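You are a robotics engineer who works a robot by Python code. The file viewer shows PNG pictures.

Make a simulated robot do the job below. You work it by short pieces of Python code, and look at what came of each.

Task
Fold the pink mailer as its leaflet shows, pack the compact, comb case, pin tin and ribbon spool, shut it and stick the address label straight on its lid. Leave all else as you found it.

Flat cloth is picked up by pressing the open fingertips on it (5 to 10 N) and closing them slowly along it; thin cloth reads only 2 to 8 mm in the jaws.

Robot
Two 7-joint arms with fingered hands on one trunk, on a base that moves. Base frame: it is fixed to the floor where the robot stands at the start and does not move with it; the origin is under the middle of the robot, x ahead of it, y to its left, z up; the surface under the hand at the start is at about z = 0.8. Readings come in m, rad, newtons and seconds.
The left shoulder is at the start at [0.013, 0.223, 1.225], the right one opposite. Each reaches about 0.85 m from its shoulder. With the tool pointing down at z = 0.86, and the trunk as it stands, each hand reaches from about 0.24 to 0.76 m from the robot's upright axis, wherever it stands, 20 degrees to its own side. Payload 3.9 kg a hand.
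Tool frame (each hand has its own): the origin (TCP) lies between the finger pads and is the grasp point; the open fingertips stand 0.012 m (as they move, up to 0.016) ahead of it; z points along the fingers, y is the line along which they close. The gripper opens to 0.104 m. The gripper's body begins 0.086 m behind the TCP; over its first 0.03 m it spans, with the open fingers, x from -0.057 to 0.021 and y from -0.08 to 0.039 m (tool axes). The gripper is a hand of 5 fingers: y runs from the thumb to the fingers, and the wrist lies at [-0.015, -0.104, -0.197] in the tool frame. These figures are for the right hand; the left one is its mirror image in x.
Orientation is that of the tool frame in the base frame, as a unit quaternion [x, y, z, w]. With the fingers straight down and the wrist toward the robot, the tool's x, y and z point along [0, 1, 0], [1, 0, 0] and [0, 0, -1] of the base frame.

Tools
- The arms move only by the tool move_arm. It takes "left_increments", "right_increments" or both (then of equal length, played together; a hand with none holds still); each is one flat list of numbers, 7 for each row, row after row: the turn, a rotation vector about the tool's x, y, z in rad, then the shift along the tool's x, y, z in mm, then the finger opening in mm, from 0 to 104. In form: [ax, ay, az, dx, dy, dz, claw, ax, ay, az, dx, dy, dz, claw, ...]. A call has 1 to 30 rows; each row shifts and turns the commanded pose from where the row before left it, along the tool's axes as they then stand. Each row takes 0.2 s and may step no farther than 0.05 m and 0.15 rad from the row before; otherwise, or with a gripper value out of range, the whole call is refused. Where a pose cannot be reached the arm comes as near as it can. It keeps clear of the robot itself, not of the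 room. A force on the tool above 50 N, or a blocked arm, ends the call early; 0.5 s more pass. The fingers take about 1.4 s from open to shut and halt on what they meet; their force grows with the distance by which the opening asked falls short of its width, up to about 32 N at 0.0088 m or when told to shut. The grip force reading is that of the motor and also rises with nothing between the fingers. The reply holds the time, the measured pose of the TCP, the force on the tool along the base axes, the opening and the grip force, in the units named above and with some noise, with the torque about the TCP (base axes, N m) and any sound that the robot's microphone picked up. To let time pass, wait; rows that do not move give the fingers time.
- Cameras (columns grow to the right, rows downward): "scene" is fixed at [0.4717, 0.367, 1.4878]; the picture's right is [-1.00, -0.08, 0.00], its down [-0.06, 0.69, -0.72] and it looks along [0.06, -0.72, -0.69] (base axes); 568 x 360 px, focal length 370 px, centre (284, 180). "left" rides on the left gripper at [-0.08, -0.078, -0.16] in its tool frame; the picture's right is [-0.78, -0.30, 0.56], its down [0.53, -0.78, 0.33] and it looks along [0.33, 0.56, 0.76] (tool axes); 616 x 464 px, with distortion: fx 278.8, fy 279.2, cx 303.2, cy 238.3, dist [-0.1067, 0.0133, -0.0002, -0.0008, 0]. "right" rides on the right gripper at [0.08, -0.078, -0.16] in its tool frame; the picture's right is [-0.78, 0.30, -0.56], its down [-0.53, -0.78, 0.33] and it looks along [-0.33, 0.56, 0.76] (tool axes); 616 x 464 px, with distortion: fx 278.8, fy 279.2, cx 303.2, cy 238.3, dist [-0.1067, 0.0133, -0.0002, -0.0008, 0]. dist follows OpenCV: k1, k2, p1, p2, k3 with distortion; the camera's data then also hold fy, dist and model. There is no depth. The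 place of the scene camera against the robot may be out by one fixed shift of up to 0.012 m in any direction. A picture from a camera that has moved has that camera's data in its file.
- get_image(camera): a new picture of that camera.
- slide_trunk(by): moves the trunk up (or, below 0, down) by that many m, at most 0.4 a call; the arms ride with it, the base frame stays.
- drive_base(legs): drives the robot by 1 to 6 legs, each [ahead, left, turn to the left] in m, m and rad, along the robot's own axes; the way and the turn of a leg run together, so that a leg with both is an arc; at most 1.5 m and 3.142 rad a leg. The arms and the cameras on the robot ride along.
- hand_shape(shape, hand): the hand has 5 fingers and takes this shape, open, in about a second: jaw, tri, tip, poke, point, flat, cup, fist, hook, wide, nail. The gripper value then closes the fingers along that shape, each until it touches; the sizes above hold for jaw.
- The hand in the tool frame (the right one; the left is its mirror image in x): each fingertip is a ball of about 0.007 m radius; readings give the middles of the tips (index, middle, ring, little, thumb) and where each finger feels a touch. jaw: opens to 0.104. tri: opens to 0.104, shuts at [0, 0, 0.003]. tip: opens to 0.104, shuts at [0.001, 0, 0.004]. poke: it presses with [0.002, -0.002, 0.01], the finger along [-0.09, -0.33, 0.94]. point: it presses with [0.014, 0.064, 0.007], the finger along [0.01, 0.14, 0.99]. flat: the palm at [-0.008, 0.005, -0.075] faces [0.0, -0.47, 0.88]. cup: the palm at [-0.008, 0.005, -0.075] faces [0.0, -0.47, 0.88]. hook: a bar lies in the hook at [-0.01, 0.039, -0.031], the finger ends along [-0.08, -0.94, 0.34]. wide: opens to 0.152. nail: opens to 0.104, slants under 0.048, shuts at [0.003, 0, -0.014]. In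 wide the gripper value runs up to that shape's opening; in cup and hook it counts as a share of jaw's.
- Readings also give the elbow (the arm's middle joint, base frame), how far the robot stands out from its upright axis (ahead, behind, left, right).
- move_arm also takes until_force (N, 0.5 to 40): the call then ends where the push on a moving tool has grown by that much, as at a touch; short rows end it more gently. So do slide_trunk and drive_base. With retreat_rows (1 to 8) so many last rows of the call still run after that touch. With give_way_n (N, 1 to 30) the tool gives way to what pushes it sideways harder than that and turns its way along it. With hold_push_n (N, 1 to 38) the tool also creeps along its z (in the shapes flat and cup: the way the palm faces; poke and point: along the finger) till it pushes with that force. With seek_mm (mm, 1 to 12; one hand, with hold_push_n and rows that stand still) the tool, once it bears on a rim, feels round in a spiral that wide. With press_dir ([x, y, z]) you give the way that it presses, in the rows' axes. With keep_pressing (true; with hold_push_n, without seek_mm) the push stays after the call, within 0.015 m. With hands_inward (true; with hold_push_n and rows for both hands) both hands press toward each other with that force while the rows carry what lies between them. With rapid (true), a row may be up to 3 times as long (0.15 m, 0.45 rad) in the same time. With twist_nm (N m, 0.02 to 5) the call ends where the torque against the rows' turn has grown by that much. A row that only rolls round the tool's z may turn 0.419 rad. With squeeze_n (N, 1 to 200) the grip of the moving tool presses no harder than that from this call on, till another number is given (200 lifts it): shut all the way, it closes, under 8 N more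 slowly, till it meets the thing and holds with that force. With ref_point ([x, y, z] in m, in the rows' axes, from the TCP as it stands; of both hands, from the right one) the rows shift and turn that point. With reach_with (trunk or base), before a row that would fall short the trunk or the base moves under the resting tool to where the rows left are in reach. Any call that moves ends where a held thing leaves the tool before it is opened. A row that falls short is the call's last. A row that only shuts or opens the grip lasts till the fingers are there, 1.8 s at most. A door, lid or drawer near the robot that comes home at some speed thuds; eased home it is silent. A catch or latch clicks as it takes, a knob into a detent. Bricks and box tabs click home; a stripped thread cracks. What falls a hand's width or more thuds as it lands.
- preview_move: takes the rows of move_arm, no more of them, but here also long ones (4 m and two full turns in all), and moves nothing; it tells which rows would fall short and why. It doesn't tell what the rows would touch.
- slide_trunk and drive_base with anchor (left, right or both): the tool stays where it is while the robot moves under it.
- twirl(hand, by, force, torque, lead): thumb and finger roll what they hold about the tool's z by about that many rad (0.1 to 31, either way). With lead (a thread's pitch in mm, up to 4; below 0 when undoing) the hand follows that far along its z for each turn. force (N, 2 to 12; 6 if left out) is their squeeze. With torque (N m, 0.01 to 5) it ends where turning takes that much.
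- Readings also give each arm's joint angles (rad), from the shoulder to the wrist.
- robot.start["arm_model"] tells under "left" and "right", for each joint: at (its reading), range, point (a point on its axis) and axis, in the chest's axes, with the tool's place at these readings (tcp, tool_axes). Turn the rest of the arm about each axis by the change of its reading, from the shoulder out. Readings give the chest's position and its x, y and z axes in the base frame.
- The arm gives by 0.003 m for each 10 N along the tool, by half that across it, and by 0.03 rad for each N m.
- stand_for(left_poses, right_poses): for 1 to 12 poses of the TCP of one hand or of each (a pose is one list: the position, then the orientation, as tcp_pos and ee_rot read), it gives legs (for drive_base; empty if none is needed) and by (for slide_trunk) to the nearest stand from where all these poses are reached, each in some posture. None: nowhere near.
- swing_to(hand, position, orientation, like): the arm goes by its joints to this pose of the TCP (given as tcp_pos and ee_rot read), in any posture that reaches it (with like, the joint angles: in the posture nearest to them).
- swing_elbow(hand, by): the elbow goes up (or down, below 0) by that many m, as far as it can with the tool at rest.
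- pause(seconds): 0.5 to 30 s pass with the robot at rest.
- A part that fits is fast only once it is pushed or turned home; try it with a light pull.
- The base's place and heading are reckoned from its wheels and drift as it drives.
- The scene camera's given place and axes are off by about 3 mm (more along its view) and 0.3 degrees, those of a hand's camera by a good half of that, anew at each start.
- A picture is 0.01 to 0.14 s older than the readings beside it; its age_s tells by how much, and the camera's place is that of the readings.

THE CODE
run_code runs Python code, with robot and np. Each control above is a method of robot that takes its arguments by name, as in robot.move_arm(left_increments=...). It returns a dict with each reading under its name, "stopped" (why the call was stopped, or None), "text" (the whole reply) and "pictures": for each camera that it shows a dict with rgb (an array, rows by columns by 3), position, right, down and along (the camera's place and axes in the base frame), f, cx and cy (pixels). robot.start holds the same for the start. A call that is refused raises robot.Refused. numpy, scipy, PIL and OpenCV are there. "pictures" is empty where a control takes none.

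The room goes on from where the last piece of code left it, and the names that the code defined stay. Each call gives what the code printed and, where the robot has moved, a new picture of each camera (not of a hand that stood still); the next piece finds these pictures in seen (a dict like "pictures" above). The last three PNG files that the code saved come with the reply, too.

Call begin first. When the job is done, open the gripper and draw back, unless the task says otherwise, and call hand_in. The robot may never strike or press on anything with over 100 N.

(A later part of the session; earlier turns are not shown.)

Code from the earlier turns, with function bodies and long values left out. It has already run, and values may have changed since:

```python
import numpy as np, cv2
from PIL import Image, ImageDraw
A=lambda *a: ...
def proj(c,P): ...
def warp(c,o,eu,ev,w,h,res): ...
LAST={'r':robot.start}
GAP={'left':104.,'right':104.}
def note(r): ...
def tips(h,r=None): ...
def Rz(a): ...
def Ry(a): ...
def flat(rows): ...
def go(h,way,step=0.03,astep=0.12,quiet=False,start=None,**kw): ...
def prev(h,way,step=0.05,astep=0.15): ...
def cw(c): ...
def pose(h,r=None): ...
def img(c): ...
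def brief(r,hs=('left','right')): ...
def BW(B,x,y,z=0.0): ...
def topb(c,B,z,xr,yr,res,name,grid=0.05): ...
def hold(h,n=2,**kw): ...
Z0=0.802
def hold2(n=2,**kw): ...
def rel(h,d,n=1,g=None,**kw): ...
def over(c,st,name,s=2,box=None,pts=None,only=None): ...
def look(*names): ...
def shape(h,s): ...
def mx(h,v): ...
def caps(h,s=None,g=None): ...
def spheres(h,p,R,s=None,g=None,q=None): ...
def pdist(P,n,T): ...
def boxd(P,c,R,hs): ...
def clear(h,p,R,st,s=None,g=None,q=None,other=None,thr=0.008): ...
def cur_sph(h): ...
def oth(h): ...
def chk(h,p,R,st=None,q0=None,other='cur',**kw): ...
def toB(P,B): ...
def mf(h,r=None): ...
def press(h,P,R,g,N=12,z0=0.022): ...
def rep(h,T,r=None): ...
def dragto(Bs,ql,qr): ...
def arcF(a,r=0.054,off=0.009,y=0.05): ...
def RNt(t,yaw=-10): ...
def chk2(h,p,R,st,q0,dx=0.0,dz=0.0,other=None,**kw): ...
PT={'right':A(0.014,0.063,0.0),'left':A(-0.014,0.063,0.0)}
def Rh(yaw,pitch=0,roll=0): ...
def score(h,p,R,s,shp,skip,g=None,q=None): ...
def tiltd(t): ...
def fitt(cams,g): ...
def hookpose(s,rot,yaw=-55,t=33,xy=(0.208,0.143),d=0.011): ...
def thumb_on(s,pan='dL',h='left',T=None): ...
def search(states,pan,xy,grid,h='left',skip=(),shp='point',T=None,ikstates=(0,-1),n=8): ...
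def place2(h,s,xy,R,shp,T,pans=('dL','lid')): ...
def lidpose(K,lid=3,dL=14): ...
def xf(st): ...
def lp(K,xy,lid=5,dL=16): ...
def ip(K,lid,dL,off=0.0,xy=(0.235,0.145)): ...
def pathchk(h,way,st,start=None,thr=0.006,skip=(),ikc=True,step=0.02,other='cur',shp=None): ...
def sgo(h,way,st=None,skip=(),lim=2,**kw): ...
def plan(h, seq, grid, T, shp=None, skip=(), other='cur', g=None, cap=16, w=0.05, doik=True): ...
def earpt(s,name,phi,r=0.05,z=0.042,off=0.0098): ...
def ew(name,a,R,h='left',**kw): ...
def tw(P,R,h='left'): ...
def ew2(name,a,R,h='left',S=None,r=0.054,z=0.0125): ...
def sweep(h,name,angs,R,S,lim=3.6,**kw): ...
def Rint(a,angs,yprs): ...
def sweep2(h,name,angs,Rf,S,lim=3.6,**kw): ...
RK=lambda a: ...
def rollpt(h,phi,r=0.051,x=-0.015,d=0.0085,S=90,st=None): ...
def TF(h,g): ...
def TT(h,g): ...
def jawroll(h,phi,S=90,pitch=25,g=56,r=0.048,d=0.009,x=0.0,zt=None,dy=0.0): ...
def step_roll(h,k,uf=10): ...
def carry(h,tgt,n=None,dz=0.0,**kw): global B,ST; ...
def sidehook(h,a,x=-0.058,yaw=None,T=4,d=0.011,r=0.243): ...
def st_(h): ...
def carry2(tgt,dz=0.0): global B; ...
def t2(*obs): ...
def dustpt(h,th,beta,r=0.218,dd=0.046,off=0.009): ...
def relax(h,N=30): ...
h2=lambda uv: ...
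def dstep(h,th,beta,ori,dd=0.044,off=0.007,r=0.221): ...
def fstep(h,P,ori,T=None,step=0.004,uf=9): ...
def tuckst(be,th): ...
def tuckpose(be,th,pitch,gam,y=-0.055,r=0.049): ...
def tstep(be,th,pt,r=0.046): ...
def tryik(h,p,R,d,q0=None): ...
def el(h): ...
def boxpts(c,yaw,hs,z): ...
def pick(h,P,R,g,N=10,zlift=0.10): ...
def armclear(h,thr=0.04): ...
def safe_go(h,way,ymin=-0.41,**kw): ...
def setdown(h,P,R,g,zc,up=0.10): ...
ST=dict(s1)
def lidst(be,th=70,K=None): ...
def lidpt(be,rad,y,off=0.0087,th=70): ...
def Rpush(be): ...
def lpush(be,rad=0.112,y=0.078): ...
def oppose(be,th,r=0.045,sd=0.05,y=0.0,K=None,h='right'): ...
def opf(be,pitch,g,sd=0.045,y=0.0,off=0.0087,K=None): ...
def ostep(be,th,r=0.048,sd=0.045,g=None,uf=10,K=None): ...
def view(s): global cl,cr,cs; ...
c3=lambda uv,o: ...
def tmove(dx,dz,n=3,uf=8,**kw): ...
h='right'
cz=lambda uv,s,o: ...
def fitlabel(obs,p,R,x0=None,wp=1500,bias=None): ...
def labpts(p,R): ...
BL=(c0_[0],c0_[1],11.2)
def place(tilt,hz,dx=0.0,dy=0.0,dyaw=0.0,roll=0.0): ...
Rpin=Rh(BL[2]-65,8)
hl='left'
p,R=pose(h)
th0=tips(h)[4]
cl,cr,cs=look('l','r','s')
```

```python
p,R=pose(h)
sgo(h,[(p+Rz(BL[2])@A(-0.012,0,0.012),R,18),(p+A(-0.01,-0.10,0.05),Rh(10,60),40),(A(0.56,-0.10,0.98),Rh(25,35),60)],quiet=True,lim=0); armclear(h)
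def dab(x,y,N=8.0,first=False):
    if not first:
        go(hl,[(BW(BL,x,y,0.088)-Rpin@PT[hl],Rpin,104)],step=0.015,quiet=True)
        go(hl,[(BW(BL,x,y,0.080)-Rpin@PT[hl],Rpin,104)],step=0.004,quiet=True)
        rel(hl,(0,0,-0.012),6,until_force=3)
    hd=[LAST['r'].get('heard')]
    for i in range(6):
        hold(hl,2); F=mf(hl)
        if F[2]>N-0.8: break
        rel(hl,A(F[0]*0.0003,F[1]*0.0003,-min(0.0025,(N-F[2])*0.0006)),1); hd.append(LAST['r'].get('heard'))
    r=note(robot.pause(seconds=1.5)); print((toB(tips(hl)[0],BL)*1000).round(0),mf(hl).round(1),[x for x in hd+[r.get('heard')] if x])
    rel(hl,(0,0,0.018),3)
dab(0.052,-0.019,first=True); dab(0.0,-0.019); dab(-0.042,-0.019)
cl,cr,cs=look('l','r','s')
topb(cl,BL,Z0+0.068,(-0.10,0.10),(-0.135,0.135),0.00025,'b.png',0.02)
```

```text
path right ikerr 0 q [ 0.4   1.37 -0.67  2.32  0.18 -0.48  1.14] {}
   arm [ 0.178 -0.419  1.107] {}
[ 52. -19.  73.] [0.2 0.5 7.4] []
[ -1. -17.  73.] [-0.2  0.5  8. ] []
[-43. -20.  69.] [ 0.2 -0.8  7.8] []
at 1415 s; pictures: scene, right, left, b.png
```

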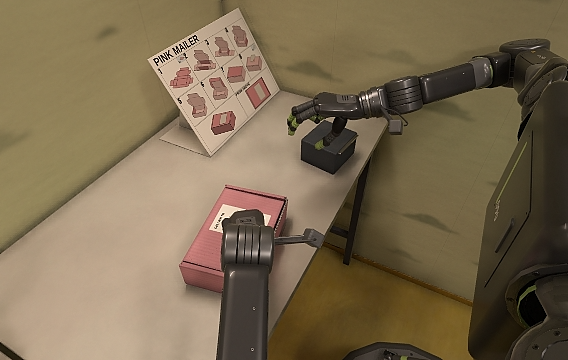

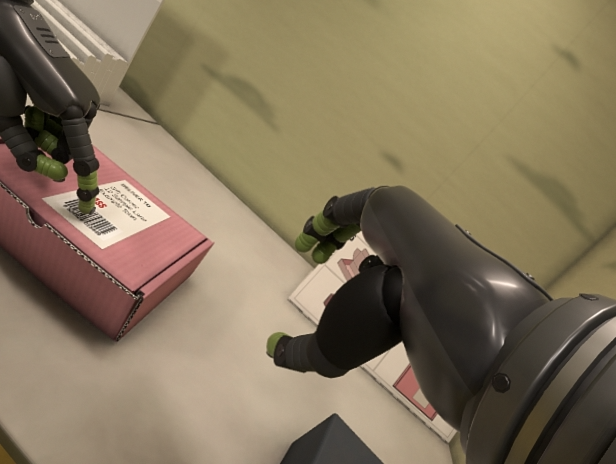

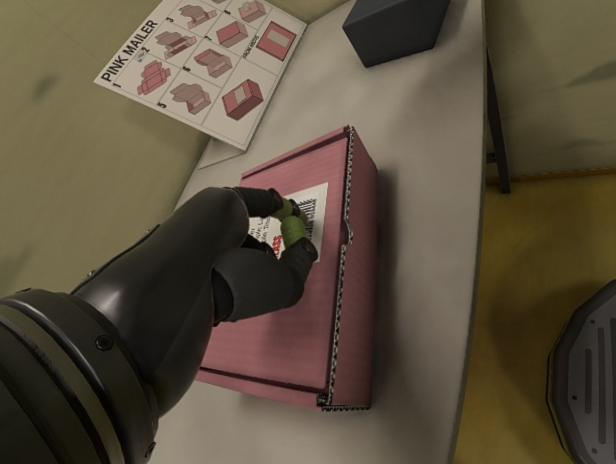

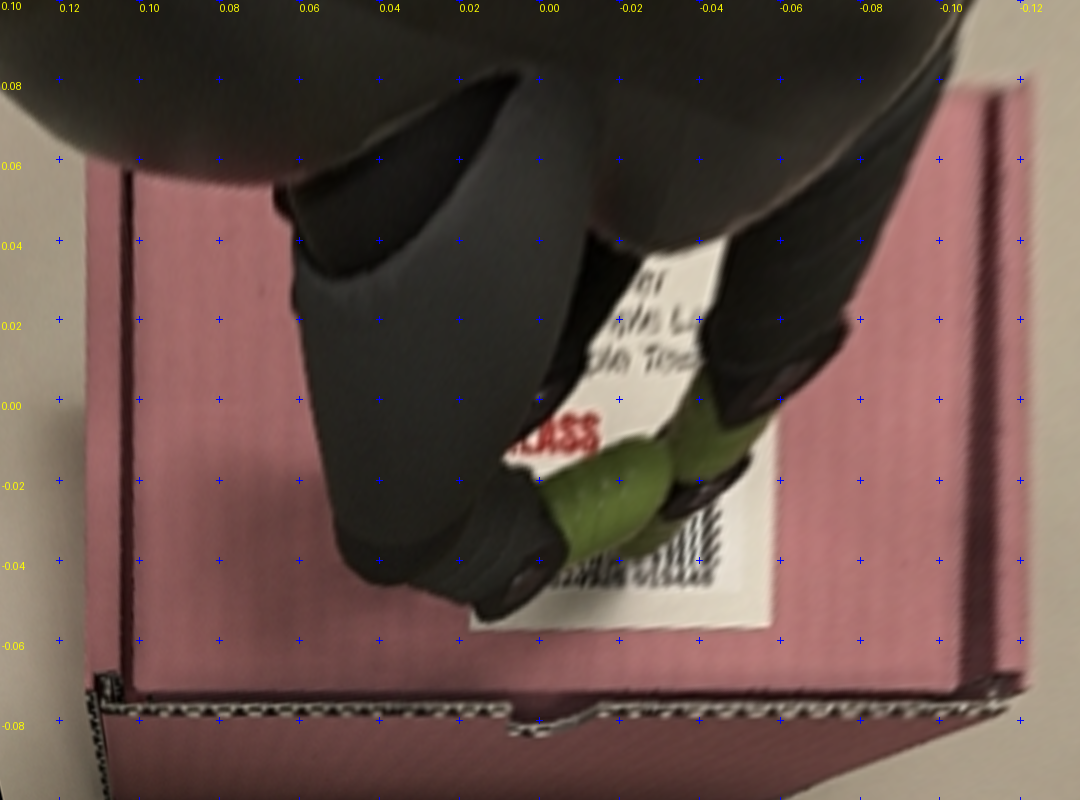

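```python
note(robot.swing_elbow(hand='right',by=-0.12)); print(el('right'))
for x,y in ((-0.043,0.007),(0.0,0.007),(0.044,0.007),(0.044,-0.045),(0.0,-0.045),(-0.043,-0.045)): dab(x,y,N=7)
dab(0.0,-0.019,N=11)
Rv=Rh(BL[2]-60,5)
sgo(hl,[(BW(BL,0.0,-0.019,0.13)-Rpin@PT[hl],Rpin,104),(BW(BL,0.13,-0.05,0.16)-Rv@PT[hl],Rv,104)],quiet=True)
note(robot.pause(seconds=5))
cl,cr,cs=look('l','r','s')
topb(cl,BL,Z0+0.068,(-0.10,0.10),(-0.135,0.135),0.00025,'b.png',0.02); over(cr,None,'a.png',4,box=(0,110,260,360)); over(cs,None,'c.png',6,box=(160,160,330,320))
```

```text
[ 0.154 -0.364  0.988]
[-42.   8.  71.] [-0.5  0.1  6.7] []
[-1.  7. 72.] [-0.2  0.5  6.5] []
[46.  9. 72.] [-0.3  0.5  7.4] []
[ 44. -45.  72.] [-0.7  1.   8.2] []
[ -1. -45.  71.] [-0.6  0.5  7.4] []
[-43. -45.  70.] [-0.2 -0.2  6.7] []
[ -0. -20.  72.] [-1.2  0.6 10.2] []
   path left ikerr 0 q [ 1.19  0.32 -0.95  1.27  1.12 -1.14 -0.13] {}
at 1500 s; pictures: scene, left, b.png, a.png, c.png
```

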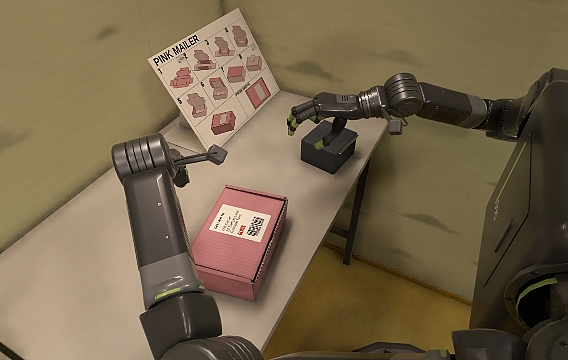

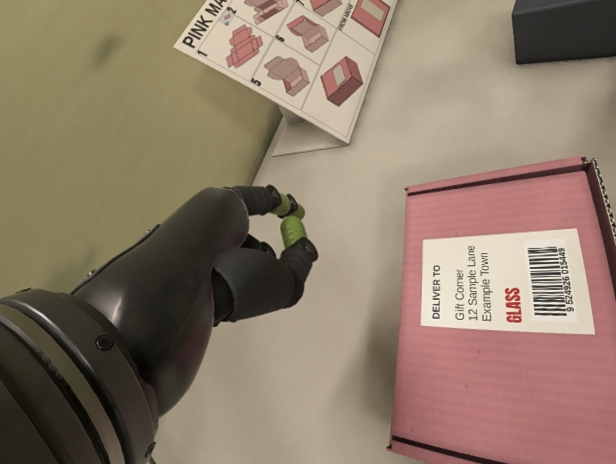

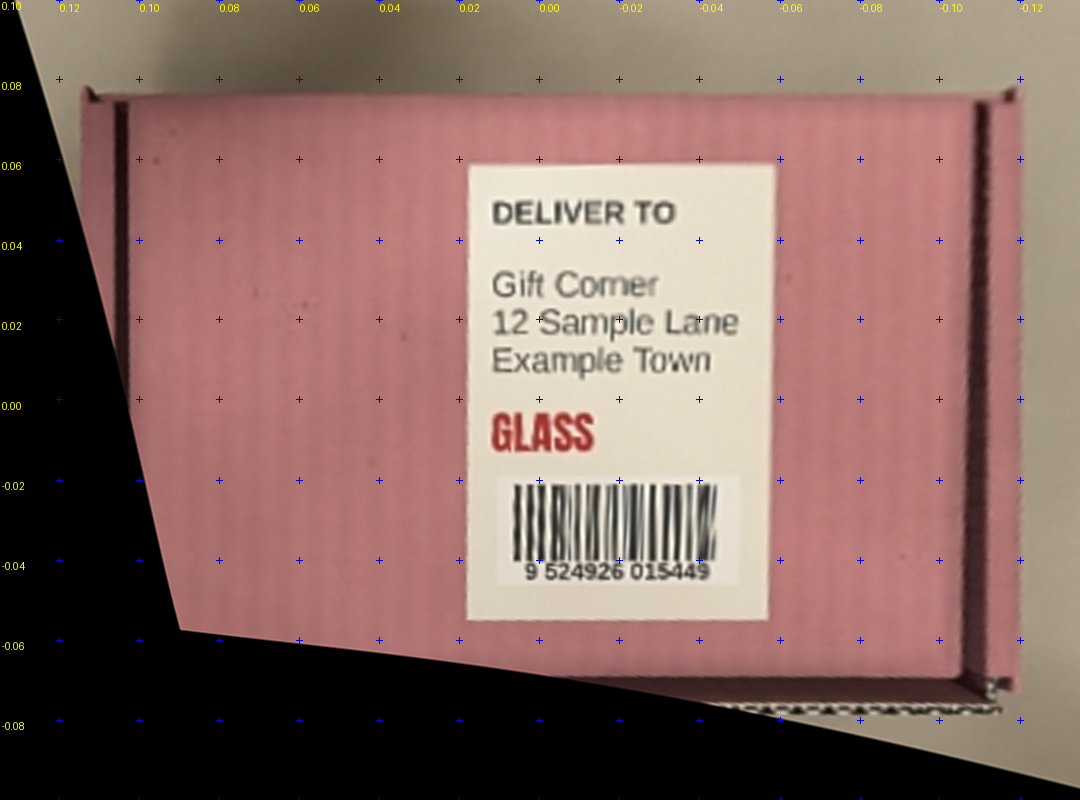

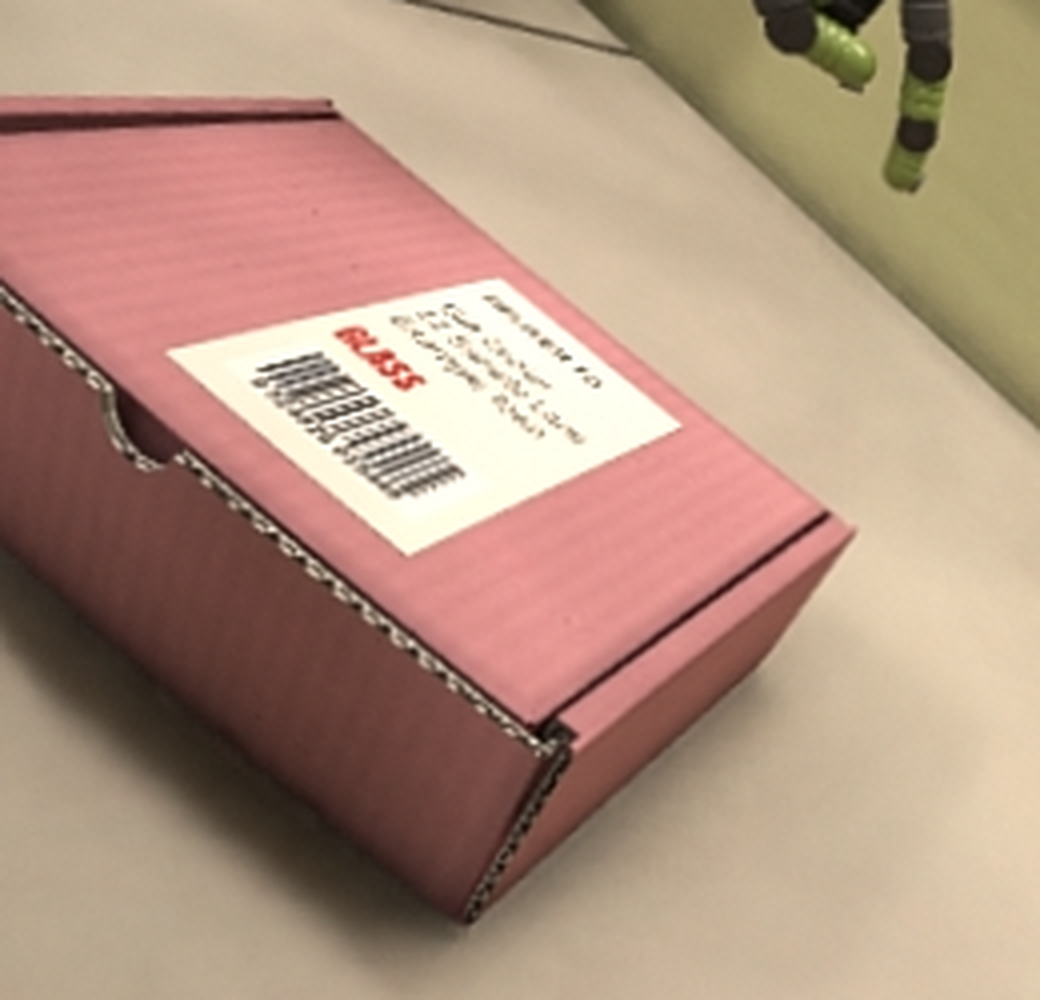

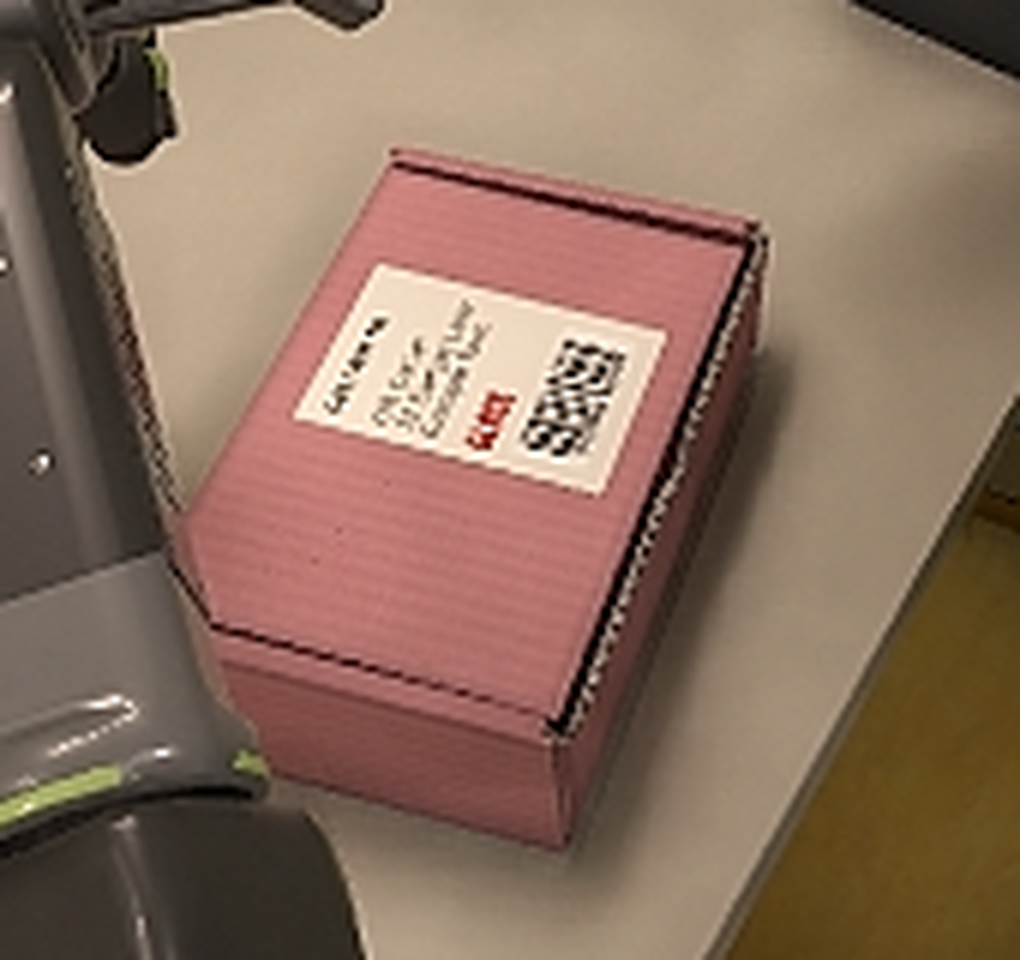

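```python
cands=[]
for k,v in list(globals().items()):
    vs=v if isinstance(v,list) else [v]
    for i,c in enumerate(vs):
        if isinstance(c,dict) and 'rgb' in c and 'position' in c:
            c=cw(c); P=A(0.885,-0.42,0.85); uv=proj(c,P)[0]
            if 30<uv[0]<586 and 30<uv[1]<434 and c['rgb'].shape[1]==616: cands.append((np.linalg.norm(c['position']-P),k,i,uv.round(0),c))
cands.sort(key=lambda t:t[0]); print([(round(t[0],2),t[1],t[2],t[3]) for t in cands[:8]])
ev=-(Ry(30)@A(0,0,1)); o=A(0.935,-0.315,0.934)-ev*0.152+A(0,0.212,0)
ims=[Image.fromarray(warp(t[4],o+ev*0.10,(0,-1,0),ev,0.44,0.22,0.0008)) for t in cands[:6]]
M=Image.new('RGB',(ims[0].size[0]*2,ims[0].size[1]*3))
for k,i in enumerate(ims): M.paste(i,((k%2)*ims[0].size[0],(k//2)*ims[0].size[1]))
M.save('a.png')
s0=robot.start['pictures']['scene']['rgb']; Image.fromarray(np.hstack([s0,cs['rgb']])).save('b.png')
```

```text
[(np.float64(0.34), 'I5', 0, array([351., 191.])), (np.float64(0.36), 'V2', 0, array([180., 213.])), (np.float64(0.37), 'I2', 0, array([229., 129.])), (np.float64(0.39), 'V1', 0, array([269., 331.])), (np.float64(0.4), 'I7', 0, array([343., 108.])), (np.float64(0.44), 'V3', 0, array([300., 189.])), (np.float64(0.47), 'I1', 0, array([307., 139.])), (np.float64(0.5), 'I3', 0, array([250.,  86.]))]
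at 1500 s; pictures: a.png, b.png
```

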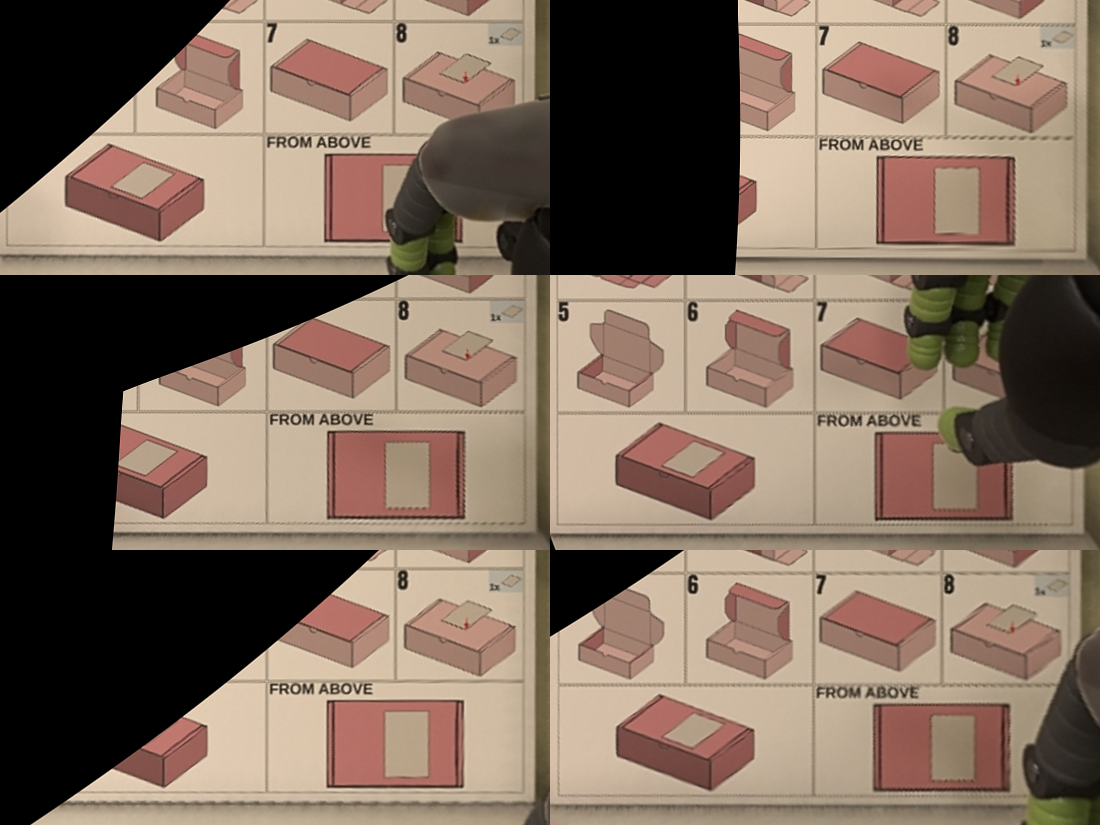

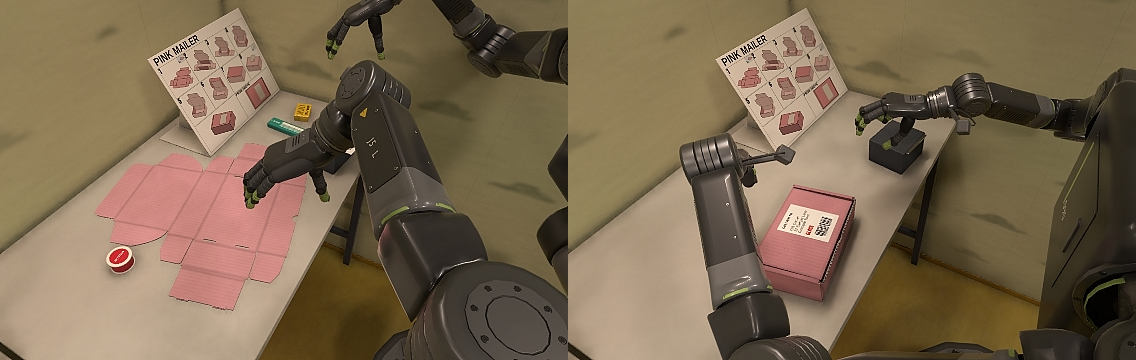

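```python
p,R=pose('left')
sgo('left',[(p+A(0,0.03,0.05),R,104),(A(0.56,0.36,1.04),Rh(-30,15),104)],quiet=True)
shape('left','jaw')
p,R=pose('right')
w=[(A(0.57,-0.14,1.04),Rh(20,35),104)]
pathchk('right',w,ST); prev('right',w)
go('right',w,quiet=True,squeeze_n=200); armclear('right')
note(robot.pause(seconds=10)); brief(LAST['r'])
cs=img('scene'); over(cs,None,'c.png',6,box=(160,160,330,320))
```

```text
path left ikerr 0 q [ 0.82  1.19 -0.58  2.19  1.21 -1.06  0.34] {}
left jaw tips [[-0.0064, 0.0589, 0.0035], [0.0108, 0.0498, 0.0053], [0.0282, 0.0539, 0.0016], [0.043, 0.047, -0.0141], [-0.0007, -0.057, 0.003]]
   path right ikerr 0 q [ 0.06  1.06  0.07  2.33  0.79 -0.8   0.44] {}
every row is in reach
right fingertips at the last pose, as now bent (base frame): [[0.505, -0.345, 1.057], [0.504, -0.362, 1.057], [0.433, -0.375, 1.081], [0.428, -0.385, 1.085], [0.442, -0.35, 1.015]]
   arm [ 0.164 -0.385  1.024] {}
t=1516.1 stop=None
  l p=[0.5581 0.3573 1.0386] F=[ 1.   0.6 -0.3] T=[ 0.01  0.03 -0.02] gap=101.4 gf=0.1 el=[0.23 0.65 1.1 ]
  r p=[ 0.573  -0.1417  1.0389] F=[ 0.6 -0.4 -0.2] T=[ 0.04  0.02 -0.01] gap=102.9 gf=0.1 el=[ 0.16 -0.39  1.02]
at 1516 s; pictures: scene, right, left, c.png
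```

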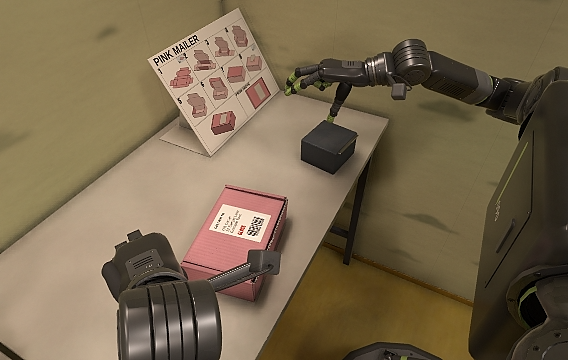

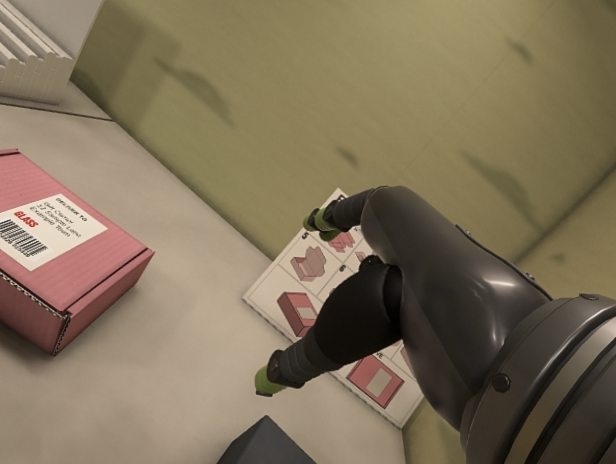

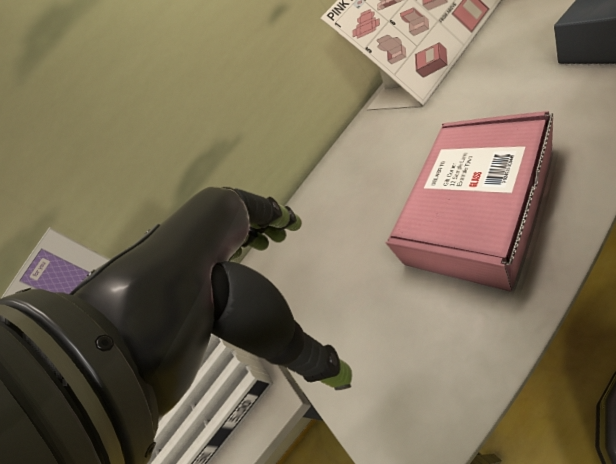

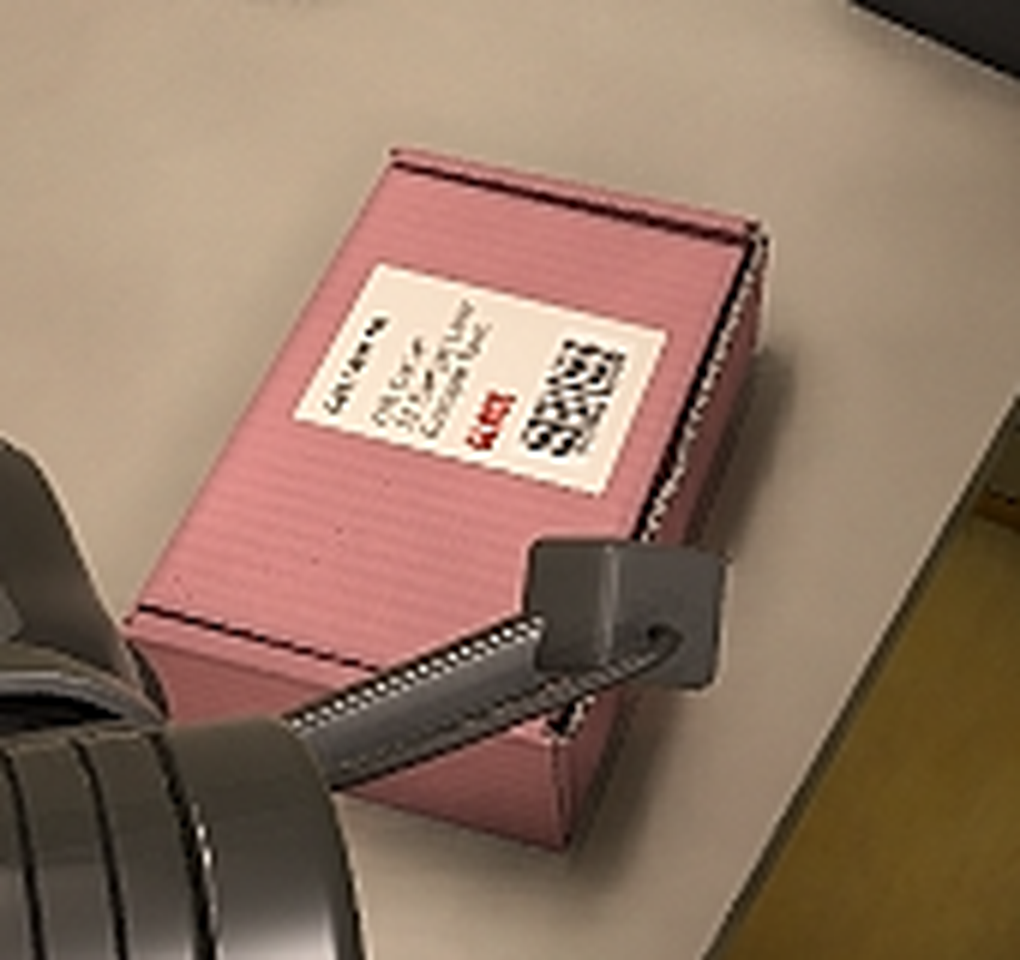

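Request:
hand_in()

```text
Handed in.
```

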